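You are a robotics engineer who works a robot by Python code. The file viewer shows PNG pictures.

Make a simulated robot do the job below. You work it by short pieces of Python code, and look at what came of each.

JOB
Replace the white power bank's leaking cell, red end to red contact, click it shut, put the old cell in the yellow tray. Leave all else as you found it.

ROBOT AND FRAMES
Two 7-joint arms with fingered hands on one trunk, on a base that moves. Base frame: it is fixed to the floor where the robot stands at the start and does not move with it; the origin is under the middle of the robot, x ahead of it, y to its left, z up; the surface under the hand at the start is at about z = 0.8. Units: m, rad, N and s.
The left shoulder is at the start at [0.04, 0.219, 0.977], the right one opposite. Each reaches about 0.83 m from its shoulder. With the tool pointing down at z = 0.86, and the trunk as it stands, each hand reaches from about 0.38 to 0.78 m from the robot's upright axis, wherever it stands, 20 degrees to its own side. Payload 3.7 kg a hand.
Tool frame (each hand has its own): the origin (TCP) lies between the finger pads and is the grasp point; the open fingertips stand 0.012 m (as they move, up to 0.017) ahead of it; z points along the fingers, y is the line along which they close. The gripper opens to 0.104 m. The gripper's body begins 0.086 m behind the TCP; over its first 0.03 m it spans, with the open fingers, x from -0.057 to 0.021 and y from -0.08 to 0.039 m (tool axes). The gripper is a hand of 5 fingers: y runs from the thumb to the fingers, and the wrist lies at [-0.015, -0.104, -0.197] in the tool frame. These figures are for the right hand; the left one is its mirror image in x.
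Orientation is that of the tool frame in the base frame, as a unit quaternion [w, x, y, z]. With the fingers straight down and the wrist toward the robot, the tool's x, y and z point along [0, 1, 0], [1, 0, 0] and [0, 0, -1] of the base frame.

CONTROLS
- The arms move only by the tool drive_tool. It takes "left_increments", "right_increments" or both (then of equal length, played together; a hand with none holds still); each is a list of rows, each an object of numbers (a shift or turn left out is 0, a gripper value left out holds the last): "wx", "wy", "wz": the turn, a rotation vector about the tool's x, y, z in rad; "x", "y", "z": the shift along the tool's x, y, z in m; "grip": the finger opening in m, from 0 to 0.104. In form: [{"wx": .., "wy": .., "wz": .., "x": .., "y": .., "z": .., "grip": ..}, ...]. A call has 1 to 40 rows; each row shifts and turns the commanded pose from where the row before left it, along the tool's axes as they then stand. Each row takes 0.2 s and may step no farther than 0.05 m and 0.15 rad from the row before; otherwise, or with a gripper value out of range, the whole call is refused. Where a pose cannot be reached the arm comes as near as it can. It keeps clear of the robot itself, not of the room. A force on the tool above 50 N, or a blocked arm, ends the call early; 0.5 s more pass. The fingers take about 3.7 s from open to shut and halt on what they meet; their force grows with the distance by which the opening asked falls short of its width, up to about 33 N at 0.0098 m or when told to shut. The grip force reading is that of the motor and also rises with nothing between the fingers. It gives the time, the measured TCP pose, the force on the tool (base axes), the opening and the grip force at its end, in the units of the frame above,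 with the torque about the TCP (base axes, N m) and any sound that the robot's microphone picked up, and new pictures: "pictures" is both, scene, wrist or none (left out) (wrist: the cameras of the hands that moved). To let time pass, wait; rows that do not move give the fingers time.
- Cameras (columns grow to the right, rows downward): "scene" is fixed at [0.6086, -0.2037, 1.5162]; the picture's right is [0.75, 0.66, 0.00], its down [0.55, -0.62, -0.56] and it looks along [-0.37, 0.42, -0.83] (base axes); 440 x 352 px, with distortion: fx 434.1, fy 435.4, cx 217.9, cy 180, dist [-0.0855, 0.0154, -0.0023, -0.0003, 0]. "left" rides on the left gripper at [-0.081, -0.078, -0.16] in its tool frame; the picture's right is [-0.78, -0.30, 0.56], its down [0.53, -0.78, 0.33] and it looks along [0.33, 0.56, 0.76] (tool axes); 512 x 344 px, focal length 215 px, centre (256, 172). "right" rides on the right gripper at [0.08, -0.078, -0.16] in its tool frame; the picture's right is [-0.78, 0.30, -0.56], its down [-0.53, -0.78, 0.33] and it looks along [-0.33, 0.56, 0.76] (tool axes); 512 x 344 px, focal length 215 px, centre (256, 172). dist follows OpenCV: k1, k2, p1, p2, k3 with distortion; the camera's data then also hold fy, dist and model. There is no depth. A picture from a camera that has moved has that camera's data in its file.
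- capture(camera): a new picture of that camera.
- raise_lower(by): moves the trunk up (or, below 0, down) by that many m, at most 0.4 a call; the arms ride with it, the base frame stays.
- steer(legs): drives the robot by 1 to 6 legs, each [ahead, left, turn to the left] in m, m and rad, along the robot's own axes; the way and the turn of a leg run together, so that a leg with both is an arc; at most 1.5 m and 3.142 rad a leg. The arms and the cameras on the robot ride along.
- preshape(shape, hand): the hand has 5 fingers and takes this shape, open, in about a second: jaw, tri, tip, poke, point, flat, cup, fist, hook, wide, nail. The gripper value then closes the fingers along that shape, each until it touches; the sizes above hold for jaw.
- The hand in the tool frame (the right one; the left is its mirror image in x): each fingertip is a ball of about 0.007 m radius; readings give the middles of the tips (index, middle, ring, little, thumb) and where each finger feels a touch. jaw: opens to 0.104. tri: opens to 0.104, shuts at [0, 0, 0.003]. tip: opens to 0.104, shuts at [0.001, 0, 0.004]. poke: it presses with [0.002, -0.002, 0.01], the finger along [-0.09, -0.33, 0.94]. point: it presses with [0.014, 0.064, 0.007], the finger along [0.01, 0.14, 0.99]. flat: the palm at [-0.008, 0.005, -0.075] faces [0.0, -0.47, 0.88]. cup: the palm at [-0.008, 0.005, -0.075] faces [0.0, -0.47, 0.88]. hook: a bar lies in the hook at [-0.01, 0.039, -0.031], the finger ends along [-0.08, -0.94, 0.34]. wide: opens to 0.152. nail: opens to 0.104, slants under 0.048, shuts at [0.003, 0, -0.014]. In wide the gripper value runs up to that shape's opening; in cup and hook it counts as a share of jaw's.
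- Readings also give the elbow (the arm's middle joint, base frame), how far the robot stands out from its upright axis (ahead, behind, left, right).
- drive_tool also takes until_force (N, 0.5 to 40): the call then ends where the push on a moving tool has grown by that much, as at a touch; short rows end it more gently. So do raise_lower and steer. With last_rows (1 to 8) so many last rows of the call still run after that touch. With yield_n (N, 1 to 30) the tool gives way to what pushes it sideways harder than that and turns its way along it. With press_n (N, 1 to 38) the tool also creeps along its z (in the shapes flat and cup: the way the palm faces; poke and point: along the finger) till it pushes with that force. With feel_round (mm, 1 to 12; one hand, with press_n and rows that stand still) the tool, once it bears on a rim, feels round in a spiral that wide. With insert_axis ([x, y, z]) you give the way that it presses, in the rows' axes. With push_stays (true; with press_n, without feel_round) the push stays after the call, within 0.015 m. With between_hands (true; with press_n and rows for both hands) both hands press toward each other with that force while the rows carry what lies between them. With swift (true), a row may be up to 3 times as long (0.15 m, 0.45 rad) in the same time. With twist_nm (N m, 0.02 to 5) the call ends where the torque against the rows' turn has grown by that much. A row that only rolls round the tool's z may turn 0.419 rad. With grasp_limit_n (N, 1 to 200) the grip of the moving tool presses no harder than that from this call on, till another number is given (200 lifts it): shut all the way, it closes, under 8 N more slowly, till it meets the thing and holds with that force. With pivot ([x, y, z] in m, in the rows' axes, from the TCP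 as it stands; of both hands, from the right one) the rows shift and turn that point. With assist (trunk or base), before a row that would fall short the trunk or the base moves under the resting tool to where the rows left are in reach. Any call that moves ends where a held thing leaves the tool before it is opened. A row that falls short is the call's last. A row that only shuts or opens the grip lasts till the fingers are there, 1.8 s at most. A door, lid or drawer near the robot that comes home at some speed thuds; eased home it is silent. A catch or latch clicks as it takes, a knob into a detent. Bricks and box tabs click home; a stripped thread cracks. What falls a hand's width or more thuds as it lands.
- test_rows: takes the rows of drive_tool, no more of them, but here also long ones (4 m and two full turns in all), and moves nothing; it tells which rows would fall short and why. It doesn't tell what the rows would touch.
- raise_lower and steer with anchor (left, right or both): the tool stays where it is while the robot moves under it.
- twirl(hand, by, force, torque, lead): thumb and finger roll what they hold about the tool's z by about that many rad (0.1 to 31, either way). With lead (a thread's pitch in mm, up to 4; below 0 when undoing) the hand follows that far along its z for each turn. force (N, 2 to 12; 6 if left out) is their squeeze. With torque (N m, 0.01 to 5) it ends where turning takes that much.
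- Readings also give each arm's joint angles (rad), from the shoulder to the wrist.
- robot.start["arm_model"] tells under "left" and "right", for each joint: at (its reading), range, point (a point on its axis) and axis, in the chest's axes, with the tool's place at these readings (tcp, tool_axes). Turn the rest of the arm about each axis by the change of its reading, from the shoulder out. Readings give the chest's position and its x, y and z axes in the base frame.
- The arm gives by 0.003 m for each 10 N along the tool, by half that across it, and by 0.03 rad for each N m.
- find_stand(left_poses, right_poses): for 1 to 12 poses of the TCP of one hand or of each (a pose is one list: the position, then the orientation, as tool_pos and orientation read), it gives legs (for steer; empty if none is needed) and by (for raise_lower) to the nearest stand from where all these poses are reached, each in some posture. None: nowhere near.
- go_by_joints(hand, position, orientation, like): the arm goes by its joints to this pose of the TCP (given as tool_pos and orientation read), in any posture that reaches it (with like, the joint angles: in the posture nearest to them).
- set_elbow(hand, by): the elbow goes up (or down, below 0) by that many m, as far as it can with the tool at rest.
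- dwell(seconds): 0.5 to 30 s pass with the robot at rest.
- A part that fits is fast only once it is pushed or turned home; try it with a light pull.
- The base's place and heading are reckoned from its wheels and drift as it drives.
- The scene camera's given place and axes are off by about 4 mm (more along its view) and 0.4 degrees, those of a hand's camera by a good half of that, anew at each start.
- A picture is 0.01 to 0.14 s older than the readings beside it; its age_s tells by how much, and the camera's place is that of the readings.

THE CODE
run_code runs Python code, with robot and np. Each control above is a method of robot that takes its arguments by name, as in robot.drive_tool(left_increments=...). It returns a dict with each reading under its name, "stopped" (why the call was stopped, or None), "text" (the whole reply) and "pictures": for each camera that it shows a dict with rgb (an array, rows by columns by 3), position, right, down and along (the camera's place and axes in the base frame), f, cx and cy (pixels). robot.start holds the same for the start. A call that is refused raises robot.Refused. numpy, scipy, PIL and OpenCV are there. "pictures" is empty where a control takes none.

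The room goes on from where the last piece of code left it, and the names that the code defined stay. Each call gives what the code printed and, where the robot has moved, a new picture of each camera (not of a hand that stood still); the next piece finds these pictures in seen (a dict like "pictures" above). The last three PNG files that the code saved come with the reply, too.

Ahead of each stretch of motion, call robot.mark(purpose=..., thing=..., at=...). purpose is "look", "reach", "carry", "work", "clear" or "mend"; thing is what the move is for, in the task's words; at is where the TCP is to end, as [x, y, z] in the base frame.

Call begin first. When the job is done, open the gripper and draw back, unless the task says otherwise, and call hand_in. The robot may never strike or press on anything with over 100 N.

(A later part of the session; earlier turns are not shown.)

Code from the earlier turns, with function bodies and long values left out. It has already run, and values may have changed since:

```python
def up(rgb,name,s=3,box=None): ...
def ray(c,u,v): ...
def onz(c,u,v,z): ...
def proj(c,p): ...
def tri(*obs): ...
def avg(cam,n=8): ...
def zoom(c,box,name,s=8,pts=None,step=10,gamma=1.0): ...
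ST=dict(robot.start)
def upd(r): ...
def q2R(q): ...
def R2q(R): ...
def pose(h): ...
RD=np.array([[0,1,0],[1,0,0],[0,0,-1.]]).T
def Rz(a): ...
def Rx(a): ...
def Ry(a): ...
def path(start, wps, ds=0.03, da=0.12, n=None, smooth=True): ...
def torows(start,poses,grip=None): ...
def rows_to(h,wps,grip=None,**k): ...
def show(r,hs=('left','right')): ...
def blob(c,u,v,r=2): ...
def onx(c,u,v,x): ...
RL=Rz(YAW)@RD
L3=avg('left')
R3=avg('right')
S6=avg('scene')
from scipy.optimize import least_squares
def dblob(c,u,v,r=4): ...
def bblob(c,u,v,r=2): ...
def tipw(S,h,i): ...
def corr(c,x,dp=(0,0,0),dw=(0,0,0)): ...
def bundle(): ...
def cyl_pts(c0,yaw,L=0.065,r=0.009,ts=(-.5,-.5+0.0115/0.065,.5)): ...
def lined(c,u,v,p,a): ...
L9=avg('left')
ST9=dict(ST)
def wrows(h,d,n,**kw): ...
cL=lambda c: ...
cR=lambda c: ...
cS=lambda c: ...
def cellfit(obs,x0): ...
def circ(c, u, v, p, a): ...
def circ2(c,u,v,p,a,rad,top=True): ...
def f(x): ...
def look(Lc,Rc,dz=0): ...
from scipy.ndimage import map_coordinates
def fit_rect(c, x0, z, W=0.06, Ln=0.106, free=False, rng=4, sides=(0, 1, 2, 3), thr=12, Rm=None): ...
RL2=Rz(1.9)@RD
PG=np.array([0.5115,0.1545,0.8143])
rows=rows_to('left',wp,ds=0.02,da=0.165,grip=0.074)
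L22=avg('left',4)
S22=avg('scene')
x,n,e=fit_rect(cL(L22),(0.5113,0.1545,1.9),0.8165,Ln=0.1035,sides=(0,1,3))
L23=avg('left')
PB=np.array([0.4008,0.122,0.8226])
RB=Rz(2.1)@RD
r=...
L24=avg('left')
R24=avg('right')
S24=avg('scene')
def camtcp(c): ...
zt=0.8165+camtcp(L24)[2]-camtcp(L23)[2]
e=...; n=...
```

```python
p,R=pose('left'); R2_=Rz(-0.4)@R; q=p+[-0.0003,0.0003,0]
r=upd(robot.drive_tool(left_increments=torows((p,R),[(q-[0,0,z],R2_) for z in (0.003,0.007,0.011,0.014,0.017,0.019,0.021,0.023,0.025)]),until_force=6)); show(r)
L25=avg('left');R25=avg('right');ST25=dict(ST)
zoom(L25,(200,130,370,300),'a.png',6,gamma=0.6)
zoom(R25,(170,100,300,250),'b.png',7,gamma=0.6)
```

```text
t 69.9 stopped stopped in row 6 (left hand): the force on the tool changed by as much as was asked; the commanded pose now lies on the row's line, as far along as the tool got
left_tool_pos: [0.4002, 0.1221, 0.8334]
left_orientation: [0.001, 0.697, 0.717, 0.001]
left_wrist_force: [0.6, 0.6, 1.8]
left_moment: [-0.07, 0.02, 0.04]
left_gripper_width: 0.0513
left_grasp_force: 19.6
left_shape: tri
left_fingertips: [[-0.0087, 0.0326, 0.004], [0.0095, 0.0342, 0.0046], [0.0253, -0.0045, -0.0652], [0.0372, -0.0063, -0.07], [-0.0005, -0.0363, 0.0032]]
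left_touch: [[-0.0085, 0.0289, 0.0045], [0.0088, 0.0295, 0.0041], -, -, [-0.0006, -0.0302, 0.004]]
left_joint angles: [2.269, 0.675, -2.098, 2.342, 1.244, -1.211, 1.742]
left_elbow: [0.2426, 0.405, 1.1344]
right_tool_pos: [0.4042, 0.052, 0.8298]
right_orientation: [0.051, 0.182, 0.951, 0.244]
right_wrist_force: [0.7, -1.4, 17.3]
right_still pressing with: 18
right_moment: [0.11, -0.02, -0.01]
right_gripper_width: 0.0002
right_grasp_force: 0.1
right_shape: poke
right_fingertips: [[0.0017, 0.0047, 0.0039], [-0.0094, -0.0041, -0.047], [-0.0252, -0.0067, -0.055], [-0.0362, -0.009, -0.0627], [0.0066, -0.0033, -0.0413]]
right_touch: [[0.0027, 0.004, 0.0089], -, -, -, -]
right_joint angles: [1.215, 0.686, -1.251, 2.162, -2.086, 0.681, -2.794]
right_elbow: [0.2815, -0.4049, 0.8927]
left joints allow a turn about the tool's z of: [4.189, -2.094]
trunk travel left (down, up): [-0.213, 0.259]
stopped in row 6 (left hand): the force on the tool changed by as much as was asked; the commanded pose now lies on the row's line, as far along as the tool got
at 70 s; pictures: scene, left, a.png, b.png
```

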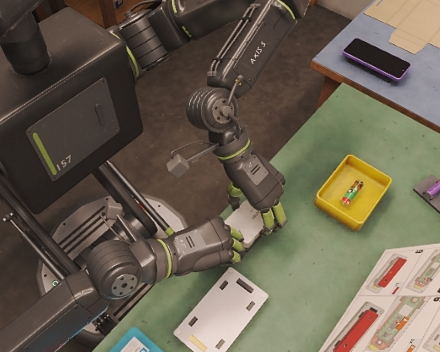

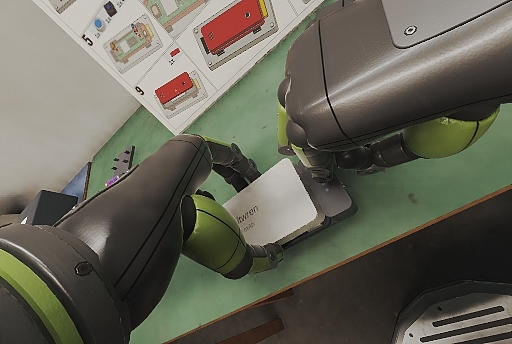

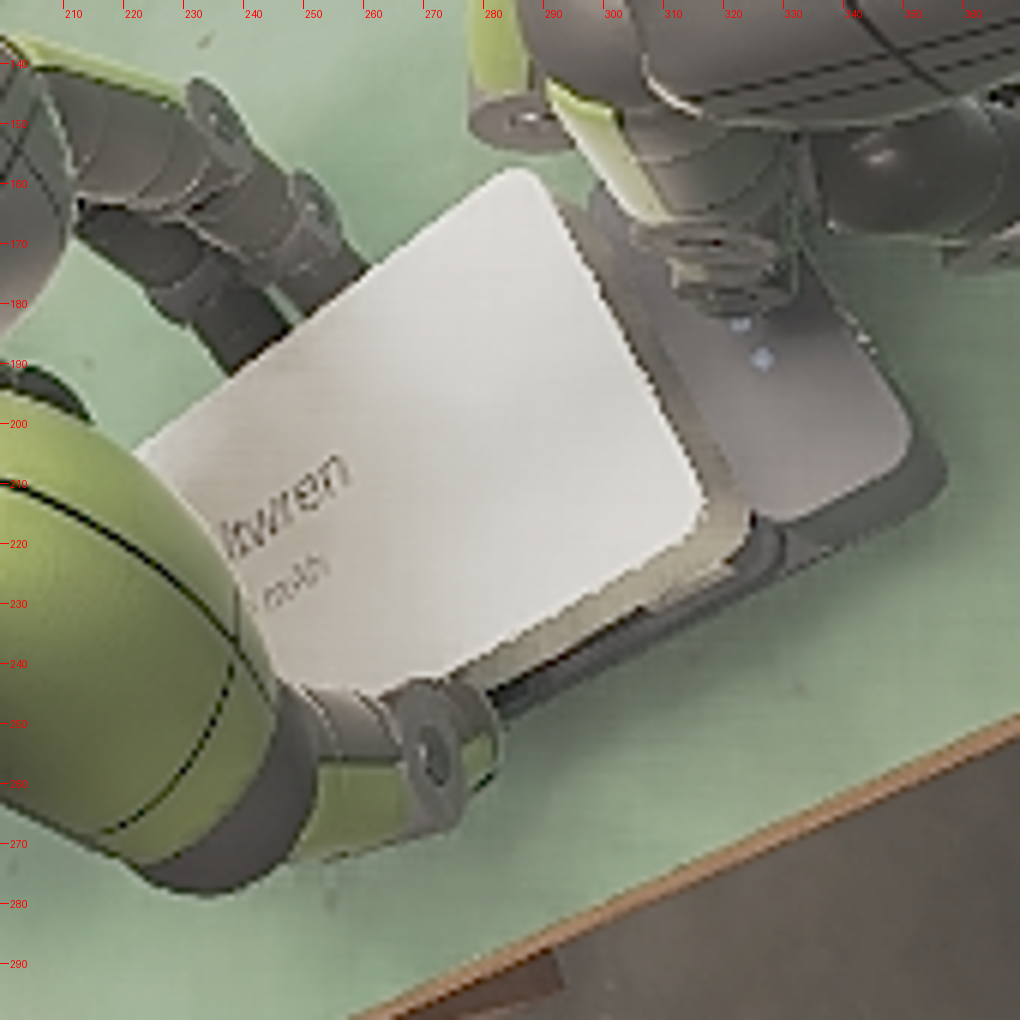

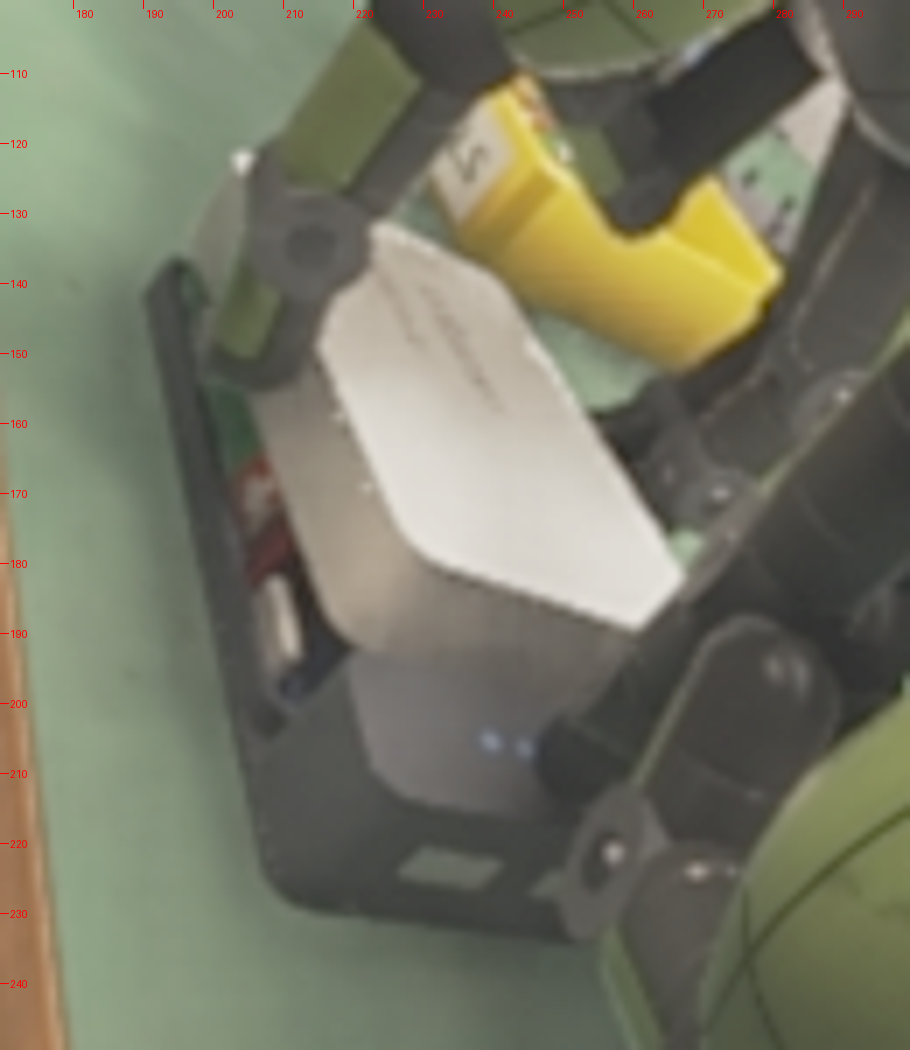

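```python
def edges6(c,x,sides=(0,1,3),rng=3,W=0.060,Ln=0.1035):
    g=c['rgb'].astype(float)[:,:,2]; O=[]; cen=proj(c,x[:3])
    for s in sides:
        for t in np.linspace(-1,1,25):
            a=proj(c,P6(x,s,t)); b=proj(c,P6(x,s,t+.01)); n=np.array([b[1]-a[1],a[0]-b[0]]); n/=np.linalg.norm(n)
            if n@(a-cen)<0: n=-n
            k=np.arange(-rng,rng+.01,.125); v=lambda kk:map_coordinates(g,[a[1]+kk*n[1],a[0]+kk*n[0]],order=1)
            d=v(k-.8)-v(k+.8); i=d.argmax()
            if d[i]>15 and 0<i<len(k)-1 and v(k[i:i+1]-2)[0]>100: O.append((c,s,t,a+k[i]*n,n))
    return O
def R6_(x): return Rz(x[3])@Rx(x[4])@Ry(x[5])
def P6(x,s,t,W_=0.060,L_=0.1035):
    q=[(W_/2,t*(L_/2-.009)),(-W_/2,t*(L_/2-.009)),(t*(W_/2-.009),L_/2),(t*(W_/2-.009),-L_/2)][s]
    return x[:3]+R6_(x)@[q[0],q[1],0]
LED=np.array([0.393,0.0594,0.825])
def anchor(c):
    u=bblob(c,*proj(c,LED),3); u=bblob(c,*u); o,d=ray(c,*u); e=LED-o; c=dict(c); c['position']=o+(e-(e@d)*d); return c
def fit6(Lc,Rc,x0,sh=np.zeros(3)):
    a,b=cL(Lc),cR(Rc); a['position']=a['position']+sh; b['position']=b['position']+sh
    cs=[anchor(a),anchor(b)]; x=np.array(x0,float)
    for rng in (5,2.5,1.5):
        O=sum([edges6(c,x,rng=rng) for c in cs],[])
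        s=least_squares(lambda y:[(proj(c,P6(y,s,t))-u)@n for c,s,t,u,n in O],x,x_scale=[1e-3]*3+[1]*3,loss='cauchy',f_scale=0.4); x=s.x
    return x,len(O),np.median(np.abs(s.fun))
XS,n,e=fit6(L3,R3,[0.3996,0.123,0.8255,2,0,0],np.array([0,0.002,0])); print('seated',XS,n,e)
X4,n,e=fit6(L24,R24,[0.40,0.123,0.8478,2,0,0]); print('hover',X4,n,e)
X5,n,e=fit6(L25,R25,[0.40,0.123,0.836,2,-5,0]); print('now',X5,n,e)
for X in (XS,X4,X5): print([X[:3]+R6_(X)@[0,s*0.05175,-0.0165] for s in (-1,1)])
zoom(L25,(285,150,345,240),'a.png',11,gamma=0.6)
zoom(R25,(200,170,270,215),'b.png',15,gamma=0.6)
```

```text
seated [ 0.3999  0.1233  0.8248  2.2451  0.3881 -0.285 ] 102 0.13758173944598204
hover [ 0.4002  0.1229  0.8472  2.6287 -0.0559 -0.4972] 109 0.12469168165243451
now [ 0.4004  0.1235  0.8353  1.8325 -5.1704 -0.6316] 112 0.12986455107657402
[array([0.402 , 0.0717, 0.8079]), array([0.3979, 0.1751, 0.8086])]
[array([0.4027, 0.0712, 0.8307]), array([0.3979, 0.1745, 0.8306])]
[array([0.4023, 0.0705, 0.8235]), array([0.399 , 0.1735, 0.8142])]
at 70 s; pictures: a.png, b.png
```

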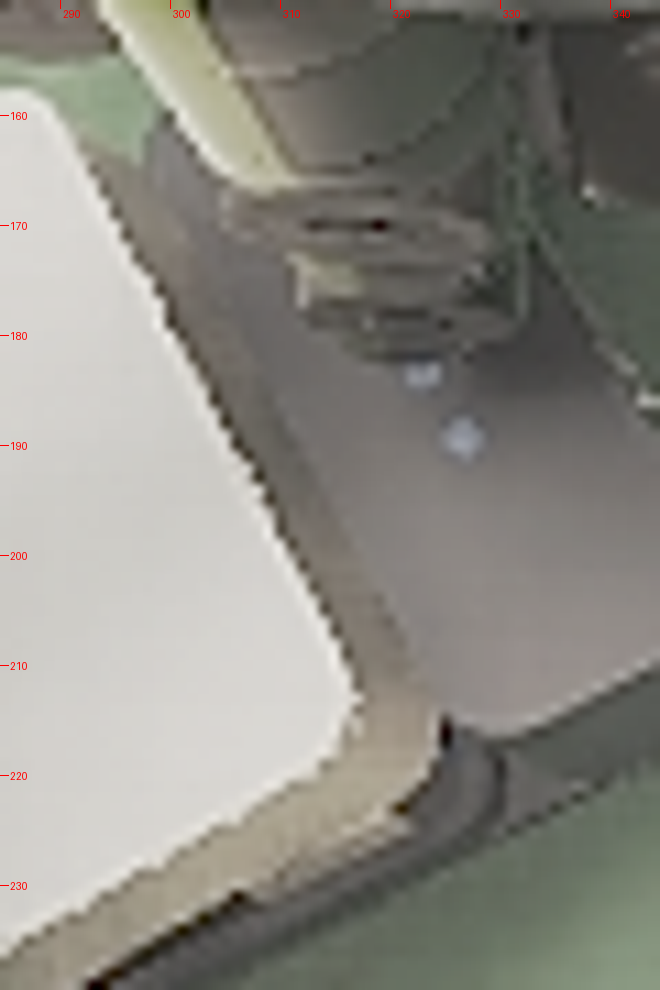

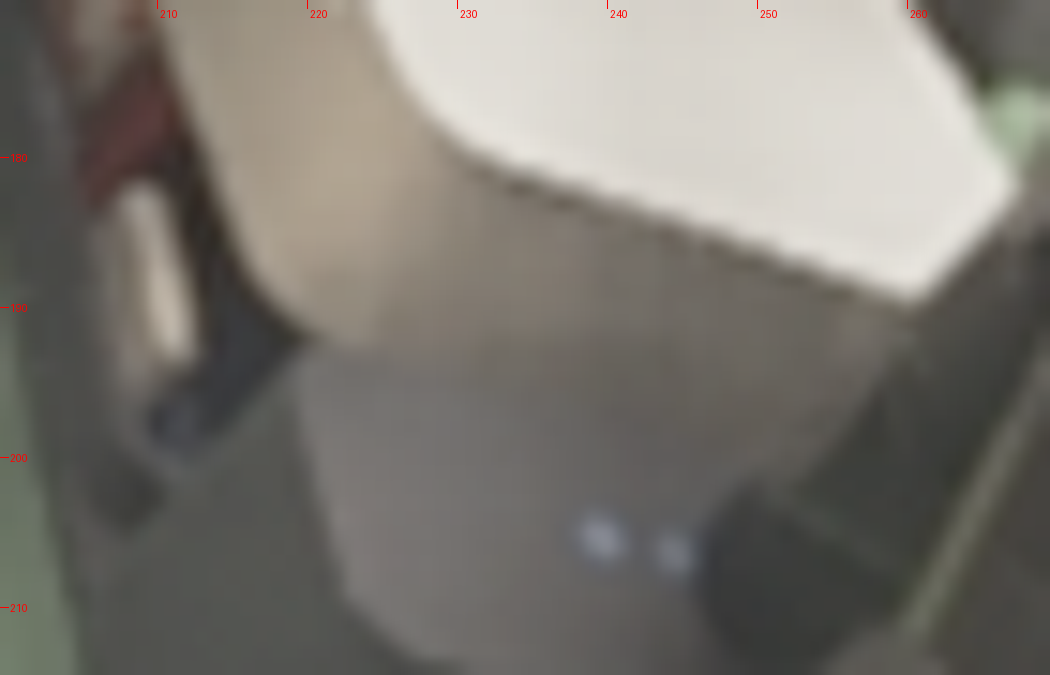

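```python
p,R=pose('left')
E0=X5[:3]+R6_(X5)@[0,-0.05175,-0.0165]; eT=R.T@(E0-p)
ps=[]
for ang,y,z,dx in [(0,0.0717,0.8243,0),(0.5,0.0728,0.8243,0),(2,0.0728,0.8225,-0.0002),(3.7,0.0727,0.8205,-0.0003),(5.4,0.0726,0.818,-0.0003),(5.4,0.0724,0.816,-0.0003),(5.4,0.0722,0.814,-0.0003),(5.4,0.0721,0.812,-0.0003),(5.4,0.0721,0.810,-0.0003),(5.4,0.0721,0.808,-0.0003),(5.4,0.0721,0.806,-0.0003)]:
    Rn=Rz(0.4*ang/5.4)@Rz(2)@Rx(ang)@Rz(-2)@R; ps.append((np.array([E0[0]+dx,y,z])-Rn@eT,Rn))
robot.mark(purpose='carry',thing="white power bank's cover",at=ps[-2][0].tolist())
r=upd(robot.drive_tool(left_increments=torows((p,R),ps),until_force=6)); show(r)
L26=avg('left');R26=avg('right');ST26=dict(ST)
dz=pose('left')[0][2]-p[2]
X6,n,e=fit6(L26,R26,[0.40,0.1235,0.8353+dz,2,0,0]); print('now',X6,n,e,'seated',XS)
zoom(L26,(200,130,370,300),'a.png',6,gamma=0.6)
zoom(R26,(170,100,300,250),'b.png',7,gamma=0.6)
```

```text
t 72.4 stopped None
left_tool_pos: [0.4001, 0.122, 0.8217]
left_orientation: [-0.032, 0.693, 0.72, 0.032]
left_wrist_force: [0.9, 1.6, 5.7]
left_moment: [-0.04, 0.03, 0.01]
left_gripper_width: 0.0513
left_grasp_force: 19.9
left_shape: tri
left_fingertips: [[-0.0088, 0.0341, 0.0042], [0.0095, 0.0342, 0.0046], [0.0253, -0.0045, -0.0652], [0.0372, -0.0063, -0.07], [0.0001, -0.0353, 0.0026]]
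left_touch: [[-0.0095, 0.0291, 0.0034], [0.0088, 0.0295, 0.0046], -, -, [0.0017, -0.03, 0.003]]
left_joint angles: [2.25, 0.586, -2.107, 2.323, 1.241, -1.276, 1.768]
left_elbow: [0.2615, 0.381, 1.138]
right_tool_pos: [0.4042, 0.0521, 0.8298]
right_orientation: [0.051, 0.182, 0.951, 0.244]
right_wrist_force: [0.9, -1.1, 17.0]
right_still pressing with: 18
right_moment: [0.13, -0.02, 0.0]
right_gripper_width: 0.0002
right_grasp_force: 0.1
right_shape: poke
right_fingertips: [[0.0017, 0.0027, 0.004], [-0.0094, -0.0041, -0.047], [-0.0252, -0.0067, -0.055], [-0.0362, -0.009, -0.0627], [0.0066, -0.0033, -0.0413]]
right_touch: [[0.0031, 0.0024, 0.009], -, -, -, -]
right_joint angles: [1.215, 0.686, -1.253, 2.162, -2.086, 0.681, -2.794]
right_elbow: [0.2815, -0.4049, 0.8927]
left joints allow a turn about the tool's z of: [4.363, -2.094]
trunk travel left (down, up): [-0.213, 0.259]
now [0.3993 0.1231 0.8256 2.6971 0.2232 0.0017] 105 0.12814421894615458 seated [ 0.3999  0.1233  0.8248  2.2451  0.3881 -0.285 ]
at 72 s; pictures: scene, left, a.png, b.png
```

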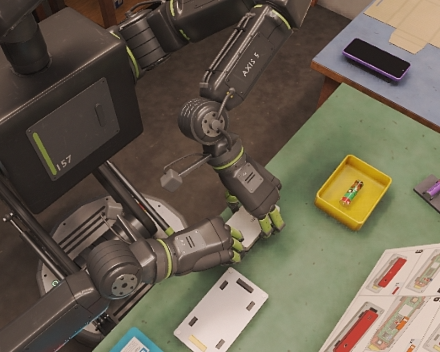

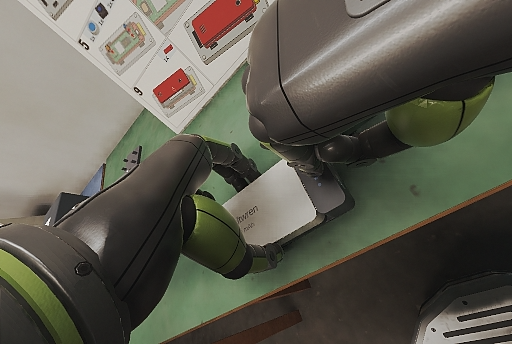

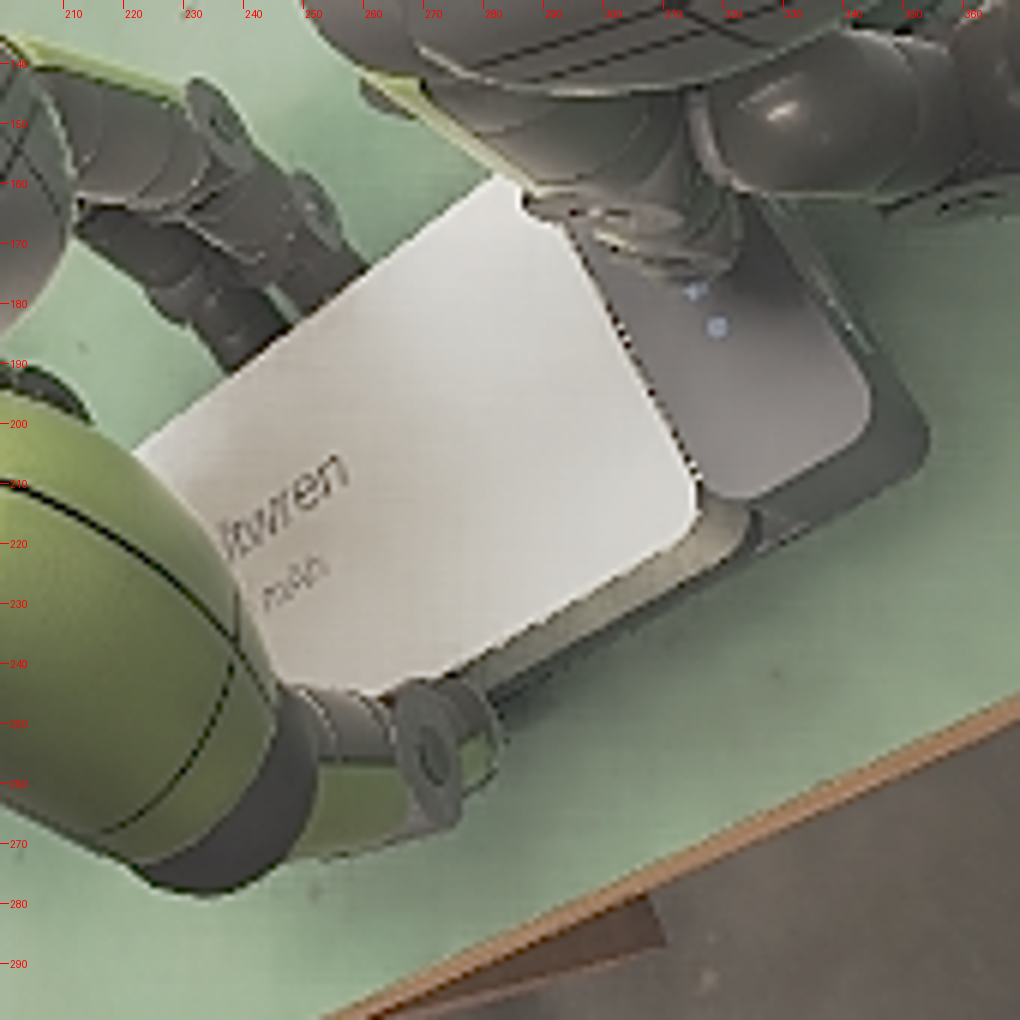

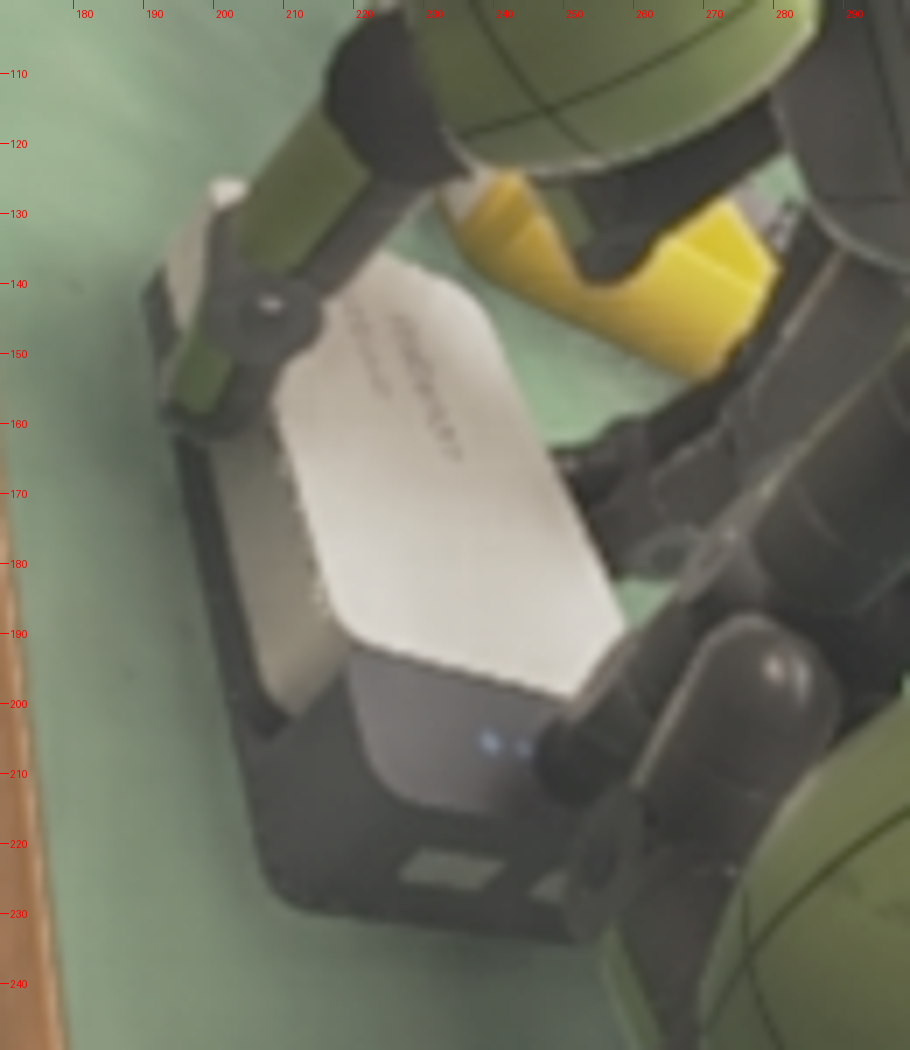

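```python
robot.mark(purpose='work',thing="white power bank's cover (click it shut)",at=(pose('left')[0]-[0,0,0.001]).tolist())
ax=(pose('left')[1].T@[0,0,-1.]).tolist()
r=upd(robot.drive_tool(left_increments=[{'z':0}]*4,press_n=15,insert_axis=ax)); show(r)
L27=avg('left');R27=avg('right');ST27=dict(ST)
X7,n,e=fit6(L27,R27,X6); print('now',X7,n,e,'seated',XS)
zoom(L27,(200,130,370,300),'a.png',6,gamma=0.6)
zoom(R27,(170,100,300,250),'b.png',7,gamma=0.6)
```

```text
t 73.4 stopped None
left_tool_pos: [0.3999, 0.1206, 0.8206]
left_orientation: [-0.03, 0.693, 0.72, 0.034]
left_wrist_force: [0.1, 1.3, 13.5]
left_mean force: [-0.1, 1.19, 11.28]
left_moment: [-0.05, 0.03, 0.01]
left_gripper_width: 0.0514
left_grasp_force: 19.8
left_shape: tri
left_fingertips: [[-0.0089, 0.0335, 0.004], [0.0089, 0.0326, 0.0041], [0.0253, -0.0045, -0.0652], [0.0372, -0.0063, -0.07], [0.0008, -0.036, 0.0025]]
left_touch: [[-0.0088, 0.0299, 0.0046], [0.009, 0.0291, 0.0041], -, -, [0.0008, -0.0314, 0.0034]]
left_joint angles: [2.243, 0.586, -2.108, 2.325, 1.229, -1.278, 1.775]
left_elbow: [0.2619, 0.3808, 1.139]
right_tool_pos: [0.404, 0.0519, 0.8298]
right_orientation: [0.051, 0.182, 0.951, 0.245]
right_wrist_force: [0.6, -0.6, 16.5]
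right_mean force: [1.21, -0.52, 17.01]
right_still pressing with: 18
right_moment: [0.12, -0.05, -0.01]
right_gripper_width: 0.0002
right_grasp_force: 0.1
right_shape: poke
right_fingertips: [[0.0015, 0.0039, 0.0044], [-0.0094, -0.0041, -0.047], [-0.0252, -0.0067, -0.055], [-0.0362, -0.009, -0.0627], [0.0066, -0.0033, -0.0413]]
right_touch: [[0.0037, 0.003, 0.0081], -, -, -, -]
right_joint angles: [1.213, 0.686, -1.253, 2.161, -2.087, 0.681, -2.794]
right_elbow: [0.2811, -0.4037, 0.8899]
left joints allow a turn about the tool's z of: [4.363, -2.094]
trunk travel left (down, up): [-0.213, 0.259]
now [ 0.3994  0.1228  0.8252  2.5692  0.638  -0.2778] 105 0.13044634079201306 seated [ 0.3999  0.1233  0.8248  2.2451  0.3881 -0.285 ]
at 73 s; pictures: scene, a.png, b.png
```

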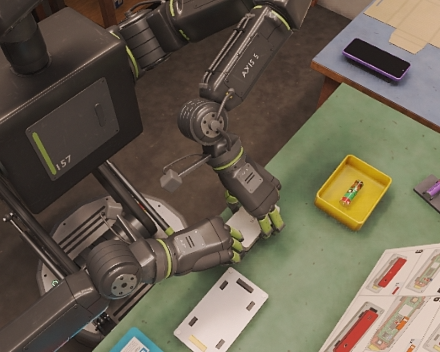

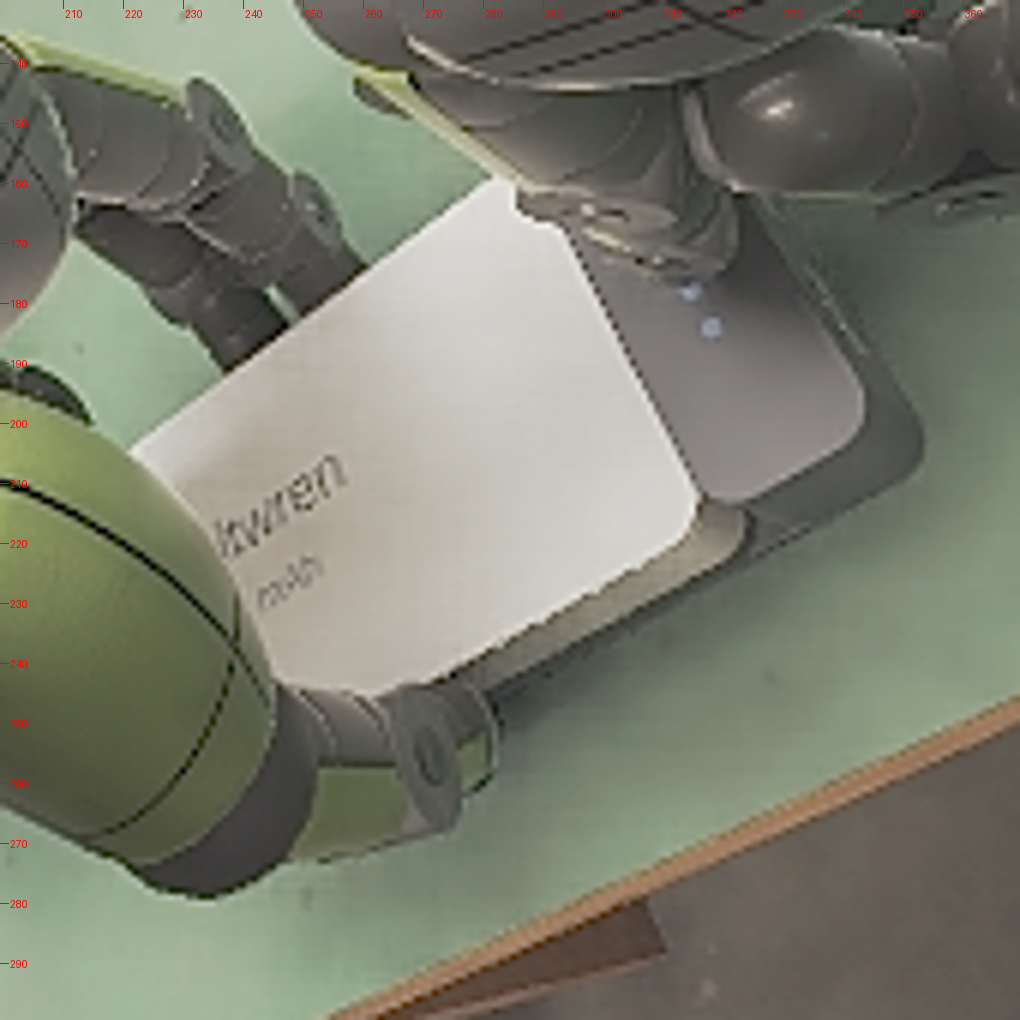

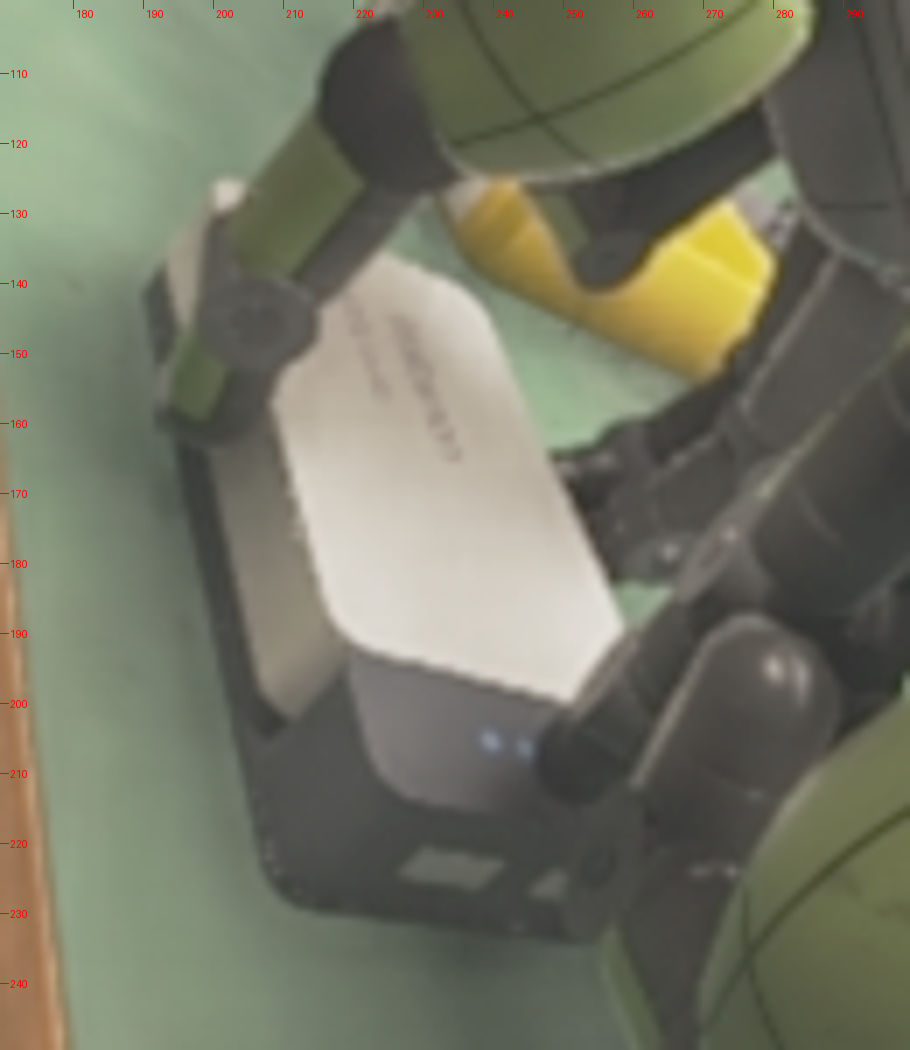

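```python
r=upd(robot.drive_tool(left_increments=wrows('left',[0.0004,0.0006,0],1,grip=0.035),grasp_limit_n=30)); show(r,('left',))
if 'heard' not in r['text']:
    r=upd(robot.drive_tool(left_increments=[{'z':0}]*6,press_n=23,insert_axis=ax)); show(r)
L28=avg('left');R28=avg('right');ST28=dict(ST)
X8,n,e=fit6(L28,R28,X7); print('now',X8,n,e,'seated',XS)
zoom(L28,(200,130,370,300),'a.png',6,gamma=0.6)
zoom(R28,(170,100,300,250),'b.png',7,gamma=0.6)
```

```text
t 74.1 stopped None
left_tool_pos: [0.3999, 0.1208, 0.8205]
left_orientation: [-0.03, 0.693, 0.719, 0.035]
left_wrist_force: [-1.4, 0.5, 13.8]
left_moment: [-0.03, 0.02, -0.03]
left_gripper_width: 0.0476
left_grasp_force: 30.5
left_shape: tri
left_fingertips: [[-0.008, 0.0334, 0.0041], [0.0089, 0.0326, 0.0041], [0.0249, -0.0043, -0.0662], [0.0365, -0.006, -0.0718], [0.0006, -0.0342, 0.0035]]
left_touch: [[-0.0085, 0.0291, 0.0033], [0.0093, 0.0288, 0.0044], -, -, [0.0007, -0.0312, 0.0035]]
left_joint angles: [2.243, 0.588, -2.108, 2.325, 1.229, -1.276, 1.772]
left_elbow: [0.2608, 0.3804, 1.1374]
left joints allow a turn about the tool's z of: [4.363, -2.094]
trunk travel left (down, up): [-0.213, 0.259]
t 75.8 stopped None
left_tool_pos: [0.4013, 0.1215, 0.8191]
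left_orientation: [-0.028, 0.692, 0.72, 0.034]
left_wrist_force: [-2.1, 1.5, 23.4]
left_mean force: [-1.51, 1.52, 20.99]
left_moment: [-0.06, 0.11, 0.14]
left_gripper_width: 0.0475
left_grasp_force: 30.1
left_shape: tri
left_fingertips: [[-0.008, 0.0334, 0.0041], [0.0089, 0.0326, 0.0041], [0.0249, -0.0043, -0.0662], [0.0365, -0.006, -0.0718], [0.0005, -0.035, 0.0028]]
left_touch: [[-0.008, 0.029, 0.0037], [0.009, 0.0287, 0.0042], -, -, [0.0008, -0.0306, 0.0032]]
left_joint angles: [2.236, 0.586, -2.11, 2.325, 1.218, -1.278, 1.78]
left_elbow: [0.2611, 0.3802, 1.1339]
right_tool_pos: [0.4038, 0.052, 0.8299]
right_orientation: [0.052, 0.184, 0.95, 0.246]
right_wrist_force: [1.2, -1.7, 17.2]
right_mean force: [1.63, -0.44, 16.75]
right_still pressing with: 18
right_moment: [0.13, 0.02, -0.01]
right_gripper_width: 0.0002
right_grasp_force: 0.0
right_shape: poke
right_fingertips: [[0.0018, 0.0031, 0.0039], [-0.0094, -0.0041, -0.047], [-0.0252, -0.0067, -0.055], [-0.0362, -0.009, -0.0627], [0.0066, -0.0033, -0.0413]]
right_touch: [[0.0029, 0.0026, 0.0083], -, -, -, -]
right_joint angles: [1.211, 0.686, -1.253, 2.159, -2.087, 0.675, -2.794]
right_elbow: [0.2819, -0.4034, 0.8921]
left joints allow a turn about the tool's z of: [4.363, -1.92]
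trunk travel left (down, up): [-0.213, 0.259]
heard: snap
now [0.3998 0.1233 0.8246 2.4726 0.3459 0.1994] 105 0.1287890039724174 seated [ 0.3999  0.1233  0.8248  2.2451  0.3881 -0.285 ]
at 76 s; pictures: scene, left, a.png, b.png
```

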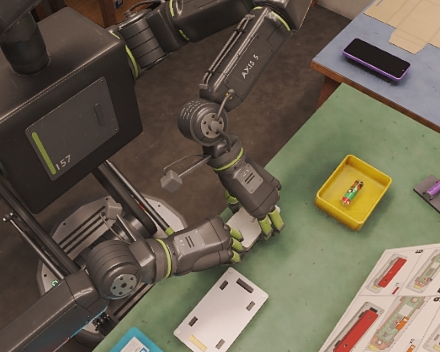

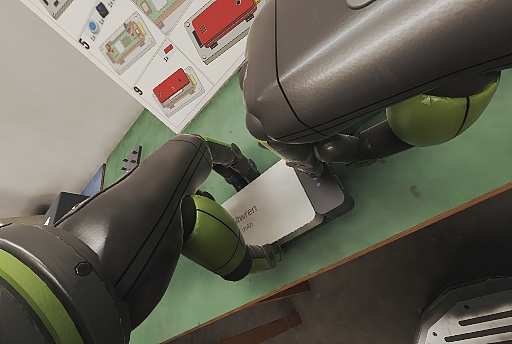

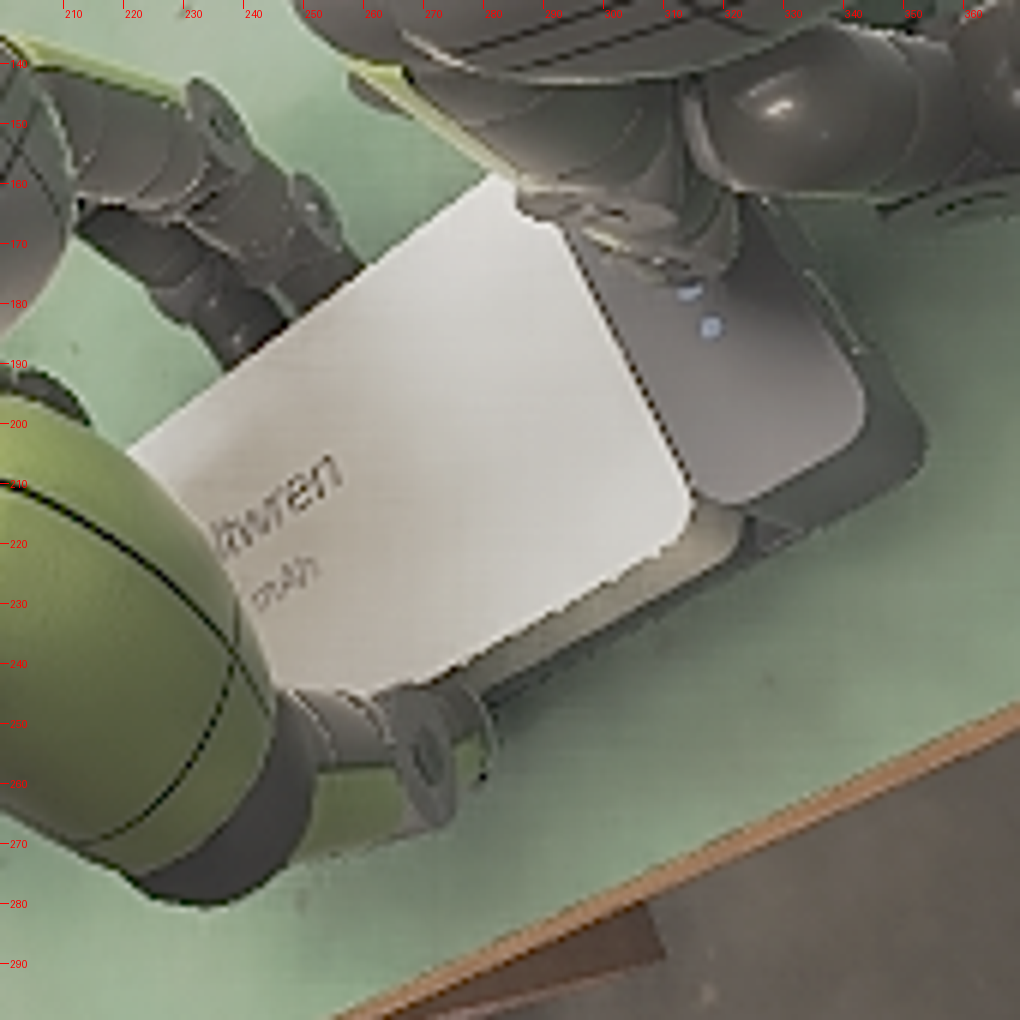

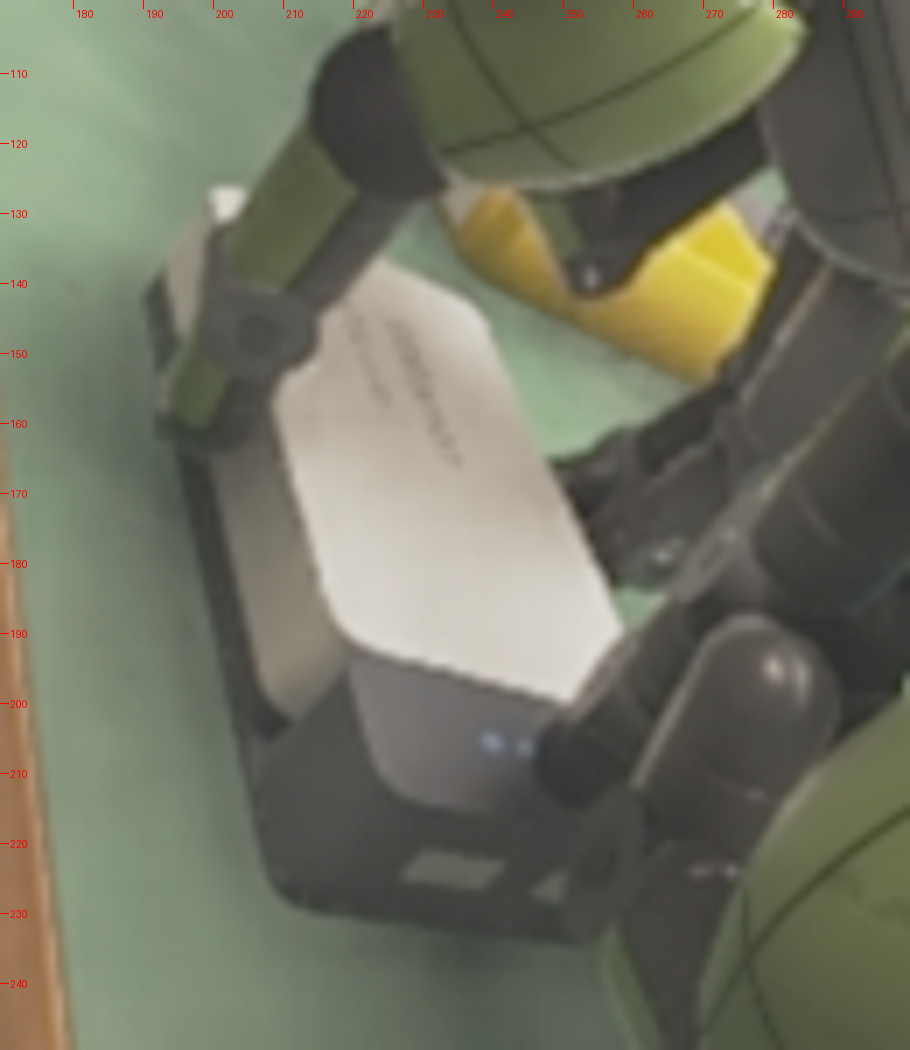

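```python
robot.mark(purpose='work',thing="white power bank's cover (light pull to check it)",at=(pose('left')[0]+[0,0,0.002]).tolist())
r=upd(robot.drive_tool(left_increments=wrows('left',[0,0,0.007],3))); f=r['left_wrist_force'][2]; print(f,r['left_tool_pos'],'heard' in r['text'])
if f>-1.2:
    d=min(0.003,(f+1.8)/3000)
    r=upd(robot.drive_tool(left_increments=wrows('left',[0,0,d],2)+[{'z':0}]*2))
show(r)
L29=avg('left');R29=avg('right')
X9,n,e=fit6(L29,R29,X8); print('now',X9,n,e,'seated',XS)
```

```text
8.9 [0.4012, 0.1223, 0.821] False
t 77.6 stopped None
left_tool_pos: [0.4012, 0.1224, 0.8213]
left_orientation: [-0.031, 0.691, 0.721, 0.032]
left_wrist_force: [0.7, 2.6, 5.5]
left_mean force: [0.77, 0.81, 4.49]
left_moment: [-0.05, -0.06, 0.05]
left_gripper_width: 0.0471
left_grasp_force: 30.2
left_shape: tri
left_fingertips: [[-0.0095, 0.0332, 0.0032], [0.0089, 0.0326, 0.0041], [0.0249, -0.0043, -0.0662], [0.0365, -0.006, -0.0718], [0.0005, -0.035, 0.0028]]
left_touch: [[-0.0084, 0.0291, 0.0039], [0.0095, 0.0294, 0.0038], -, -, [0.0013, -0.0308, 0.0032]]
left_joint angles: [2.238, 0.59, -2.101, 2.323, 1.232, -1.283, 1.773]
left_elbow: [0.2596, 0.3819, 1.1364]
right_tool_pos: [0.4041, 0.0523, 0.8299]
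right_orientation: [0.049, 0.182, 0.951, 0.245]
right_wrist_force: [-0.5, -1.5, 18.8]
right_mean force: [-0.49, -1.23, 18.24]
right_still pressing with: 18
right_moment: [0.12, 0.02, 0.02]
right_gripper_width: 0.0002
right_grasp_force: 0.1
right_shape: poke
right_fingertips: [[0.0018, 0.0031, 0.0039], [-0.0094, -0.0041, -0.047], [-0.0252, -0.0067, -0.055], [-0.0362, -0.009, -0.0627], [0.0066, -0.0033, -0.0413]]
right_touch: [[0.0034, 0.0022, 0.009], -, -, -, -]
right_joint angles: [1.213, 0.686, -1.251, 2.161, -2.084, 0.677, -2.794]
right_elbow: [0.2847, -0.4058, 0.8905]
left joints allow a turn about the tool's z of: [4.363, -2.094]
trunk travel left (down, up): [-0.213, 0.259]
now [ 0.4004  0.1234  0.8241  2.0786  0.0204 -0.2327] 107 0.1233793902559224 seated [ 0.3999  0.1233  0.8248  2.2451  0.3881 -0.285 ]
at 78 s; pictures: scene
```

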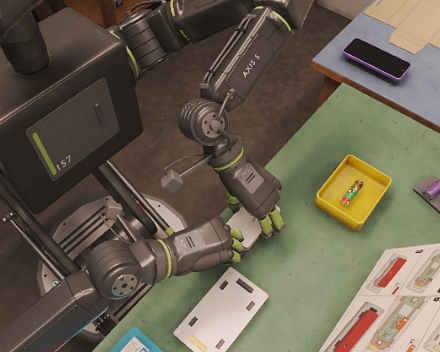

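```python
r=upd(robot.drive_tool(left_increments=wrows('left',[0,0,0.003],2)+[{'z':0}]*3)); show(r)
L29=avg('left');R29=avg('right')
X9,n,e=fit6(L29,R29,X8); print('now',X9,n,e,'seated',XS)
```

```text
t 78.7 stopped None
left_tool_pos: [0.4007, 0.122, 0.8204]
left_orientation: [-0.033, 0.691, 0.721, 0.031]
left_wrist_force: [1.9, 1.0, -0.9]
left_mean force: [1.91, 0.63, -1.13]
left_moment: [-0.06, -0.08, 0.02]
left_gripper_width: 0.0468
left_grasp_force: 29.9
left_shape: tri
left_fingertips: [[-0.0095, 0.0332, 0.0032], [0.0072, 0.0326, 0.0038], [0.0249, -0.0043, -0.0662], [0.0365, -0.006, -0.0718], [0.0005, -0.035, 0.0028]]
left_touch: [[-0.0089, 0.029, 0.004], [0.008, 0.0293, 0.0038], -, -, [0.0008, -0.0307, 0.0033]]
left_joint angles: [2.239, 0.593, -2.1, 2.323, 1.236, -1.283, 1.768]
left_elbow: [0.2574, 0.3824, 1.1387]
right_tool_pos: [0.4042, 0.0523, 0.8299]
right_orientation: [0.049, 0.182, 0.951, 0.245]
right_wrist_force: [-0.8, -1.7, 19.2]
right_mean force: [-1.1, -1.52, 18.67]
right_still pressing with: 18
right_moment: [0.12, 0.03, 0.04]
right_gripper_width: 0.0002
right_grasp_force: 0.1
right_shape: poke
right_fingertips: [[0.0018, 0.0031, 0.0039], [-0.0094, -0.0041, -0.047], [-0.0252, -0.0067, -0.055], [-0.0362, -0.009, -0.0627], [0.0066, -0.0033, -0.0413]]
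right_touch: [[0.0024, 0.0024, 0.0085], -, -, -, -]
right_joint angles: [1.213, 0.688, -1.251, 2.162, -2.084, 0.677, -2.794]
right_elbow: [0.2858, -0.408, 0.8921]
left joints allow a turn about the tool's z of: [4.363, -2.094]
trunk travel left (down, up): [-0.213, 0.259]
now [ 0.3998  0.1232  0.8244  2.444   0.0068 -0.202 ] 105 0.12412073782329672 seated [ 0.3999  0.1233  0.8248  2.2451  0.3881 -0.285 ]
at 79 s; pictures: scene
```

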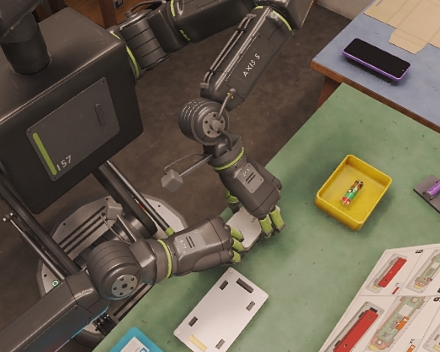

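```python
robot.mark(purpose='clear',thing="white power bank",at=[0.40,0.25,0.93])
r=upd(robot.drive_tool(left_increments=[{'grip':0.076}])); print(r['stopped'],r['left_gripper_width'],'heard' in r['text'])
pl_,Rl_=pose('left'); pr_,Rr_=pose('right')
N=12
rl=rows_to('left',[(pl_+[0,0,0.035],Rl_),([0.40,0.15,0.89],RL),([0.40,0.25,0.93],RD)],n=N,grip=0.104)
rr=rows_to('right',[(pr_+[0,0,0.03],Rr_),(pr_+[0,-0.02,0.07],Rr_),([0.41,-0.06,0.95],Rz(50)@RD@Rx(-15))],n=N)
r=upd(robot.drive_tool(left_increments=rl,right_increments=rr)); print(r['stopped'],'heard' in r['text'])
r=upd(robot.preshape(shape='jaw',hand='right')); show(r)
S30=avg('scene');L30=avg('left');R30=avg('right')
print(fit_rect(cS(S30),(0.4,0.123,2),0.8255,free=True))
up(S30['rgb'],'a.png',3); zoom(S30,(200,180,300,275),'b.png',10); up(L30['rgb'],'c.png',3)
```

```text
None 0.0743 False
None False
t 85.1 stopped None
left_tool_pos: [0.3983, 0.2501, 0.9303]
left_orientation: [0.0, 0.707, 0.707, -0.002]
left_wrist_force: [0.1, -0.1, 1.3]
left_moment: [0.03, 0.0, 0.04]
left_gripper_width: 0.0977
left_grasp_force: 0.1
left_shape: tri
left_fingertips: [[-0.0092, 0.0582, 0.0028], [0.0085, 0.0584, 0.0042], [0.0245, -0.0069, -0.0561], [0.0362, -0.0075, -0.062], [-0.0002, -0.0597, 0.0014]]
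left_joint angles: [2.52, 1.166, -2.037, 2.25, 1.548, -1.353, 1.059]
left_elbow: [0.1321, 0.5036, 1.0843]
right_tool_pos: [0.4109, -0.0579, 0.9394]
right_orientation: [0.044, 0.34, 0.932, 0.115]
right_wrist_force: [0.2, 0.5, 1.4]
right_moment: [0.0, 0.05, 0.02]
right_gripper_width: 0.095
right_grasp_force: 0.1
right_shape: jaw
right_fingertips: [[0.0051, 0.0561, 0.0028], [-0.0108, 0.0534, 0.0047], [-0.0277, 0.054, 0.0008], [-0.0444, 0.0471, -0.0143], [-0.0009, -0.057, 0.0026]]
right_joint angles: [1.611, 0.846, -1.11, 2.189, -1.702, 1.171, -2.599]
right_elbow: [0.2622, -0.4433, 0.9925]
trunk travel left (down, up): [-0.213, 0.259]
(array([0.4017, 0.1235, 1.9833, 0.0602, 0.1033]), [21, 21, 21, 21], np.float64(0.014728260597934912))
at 88 s; pictures: scene, right, left, a.png, b.png, c.png
```

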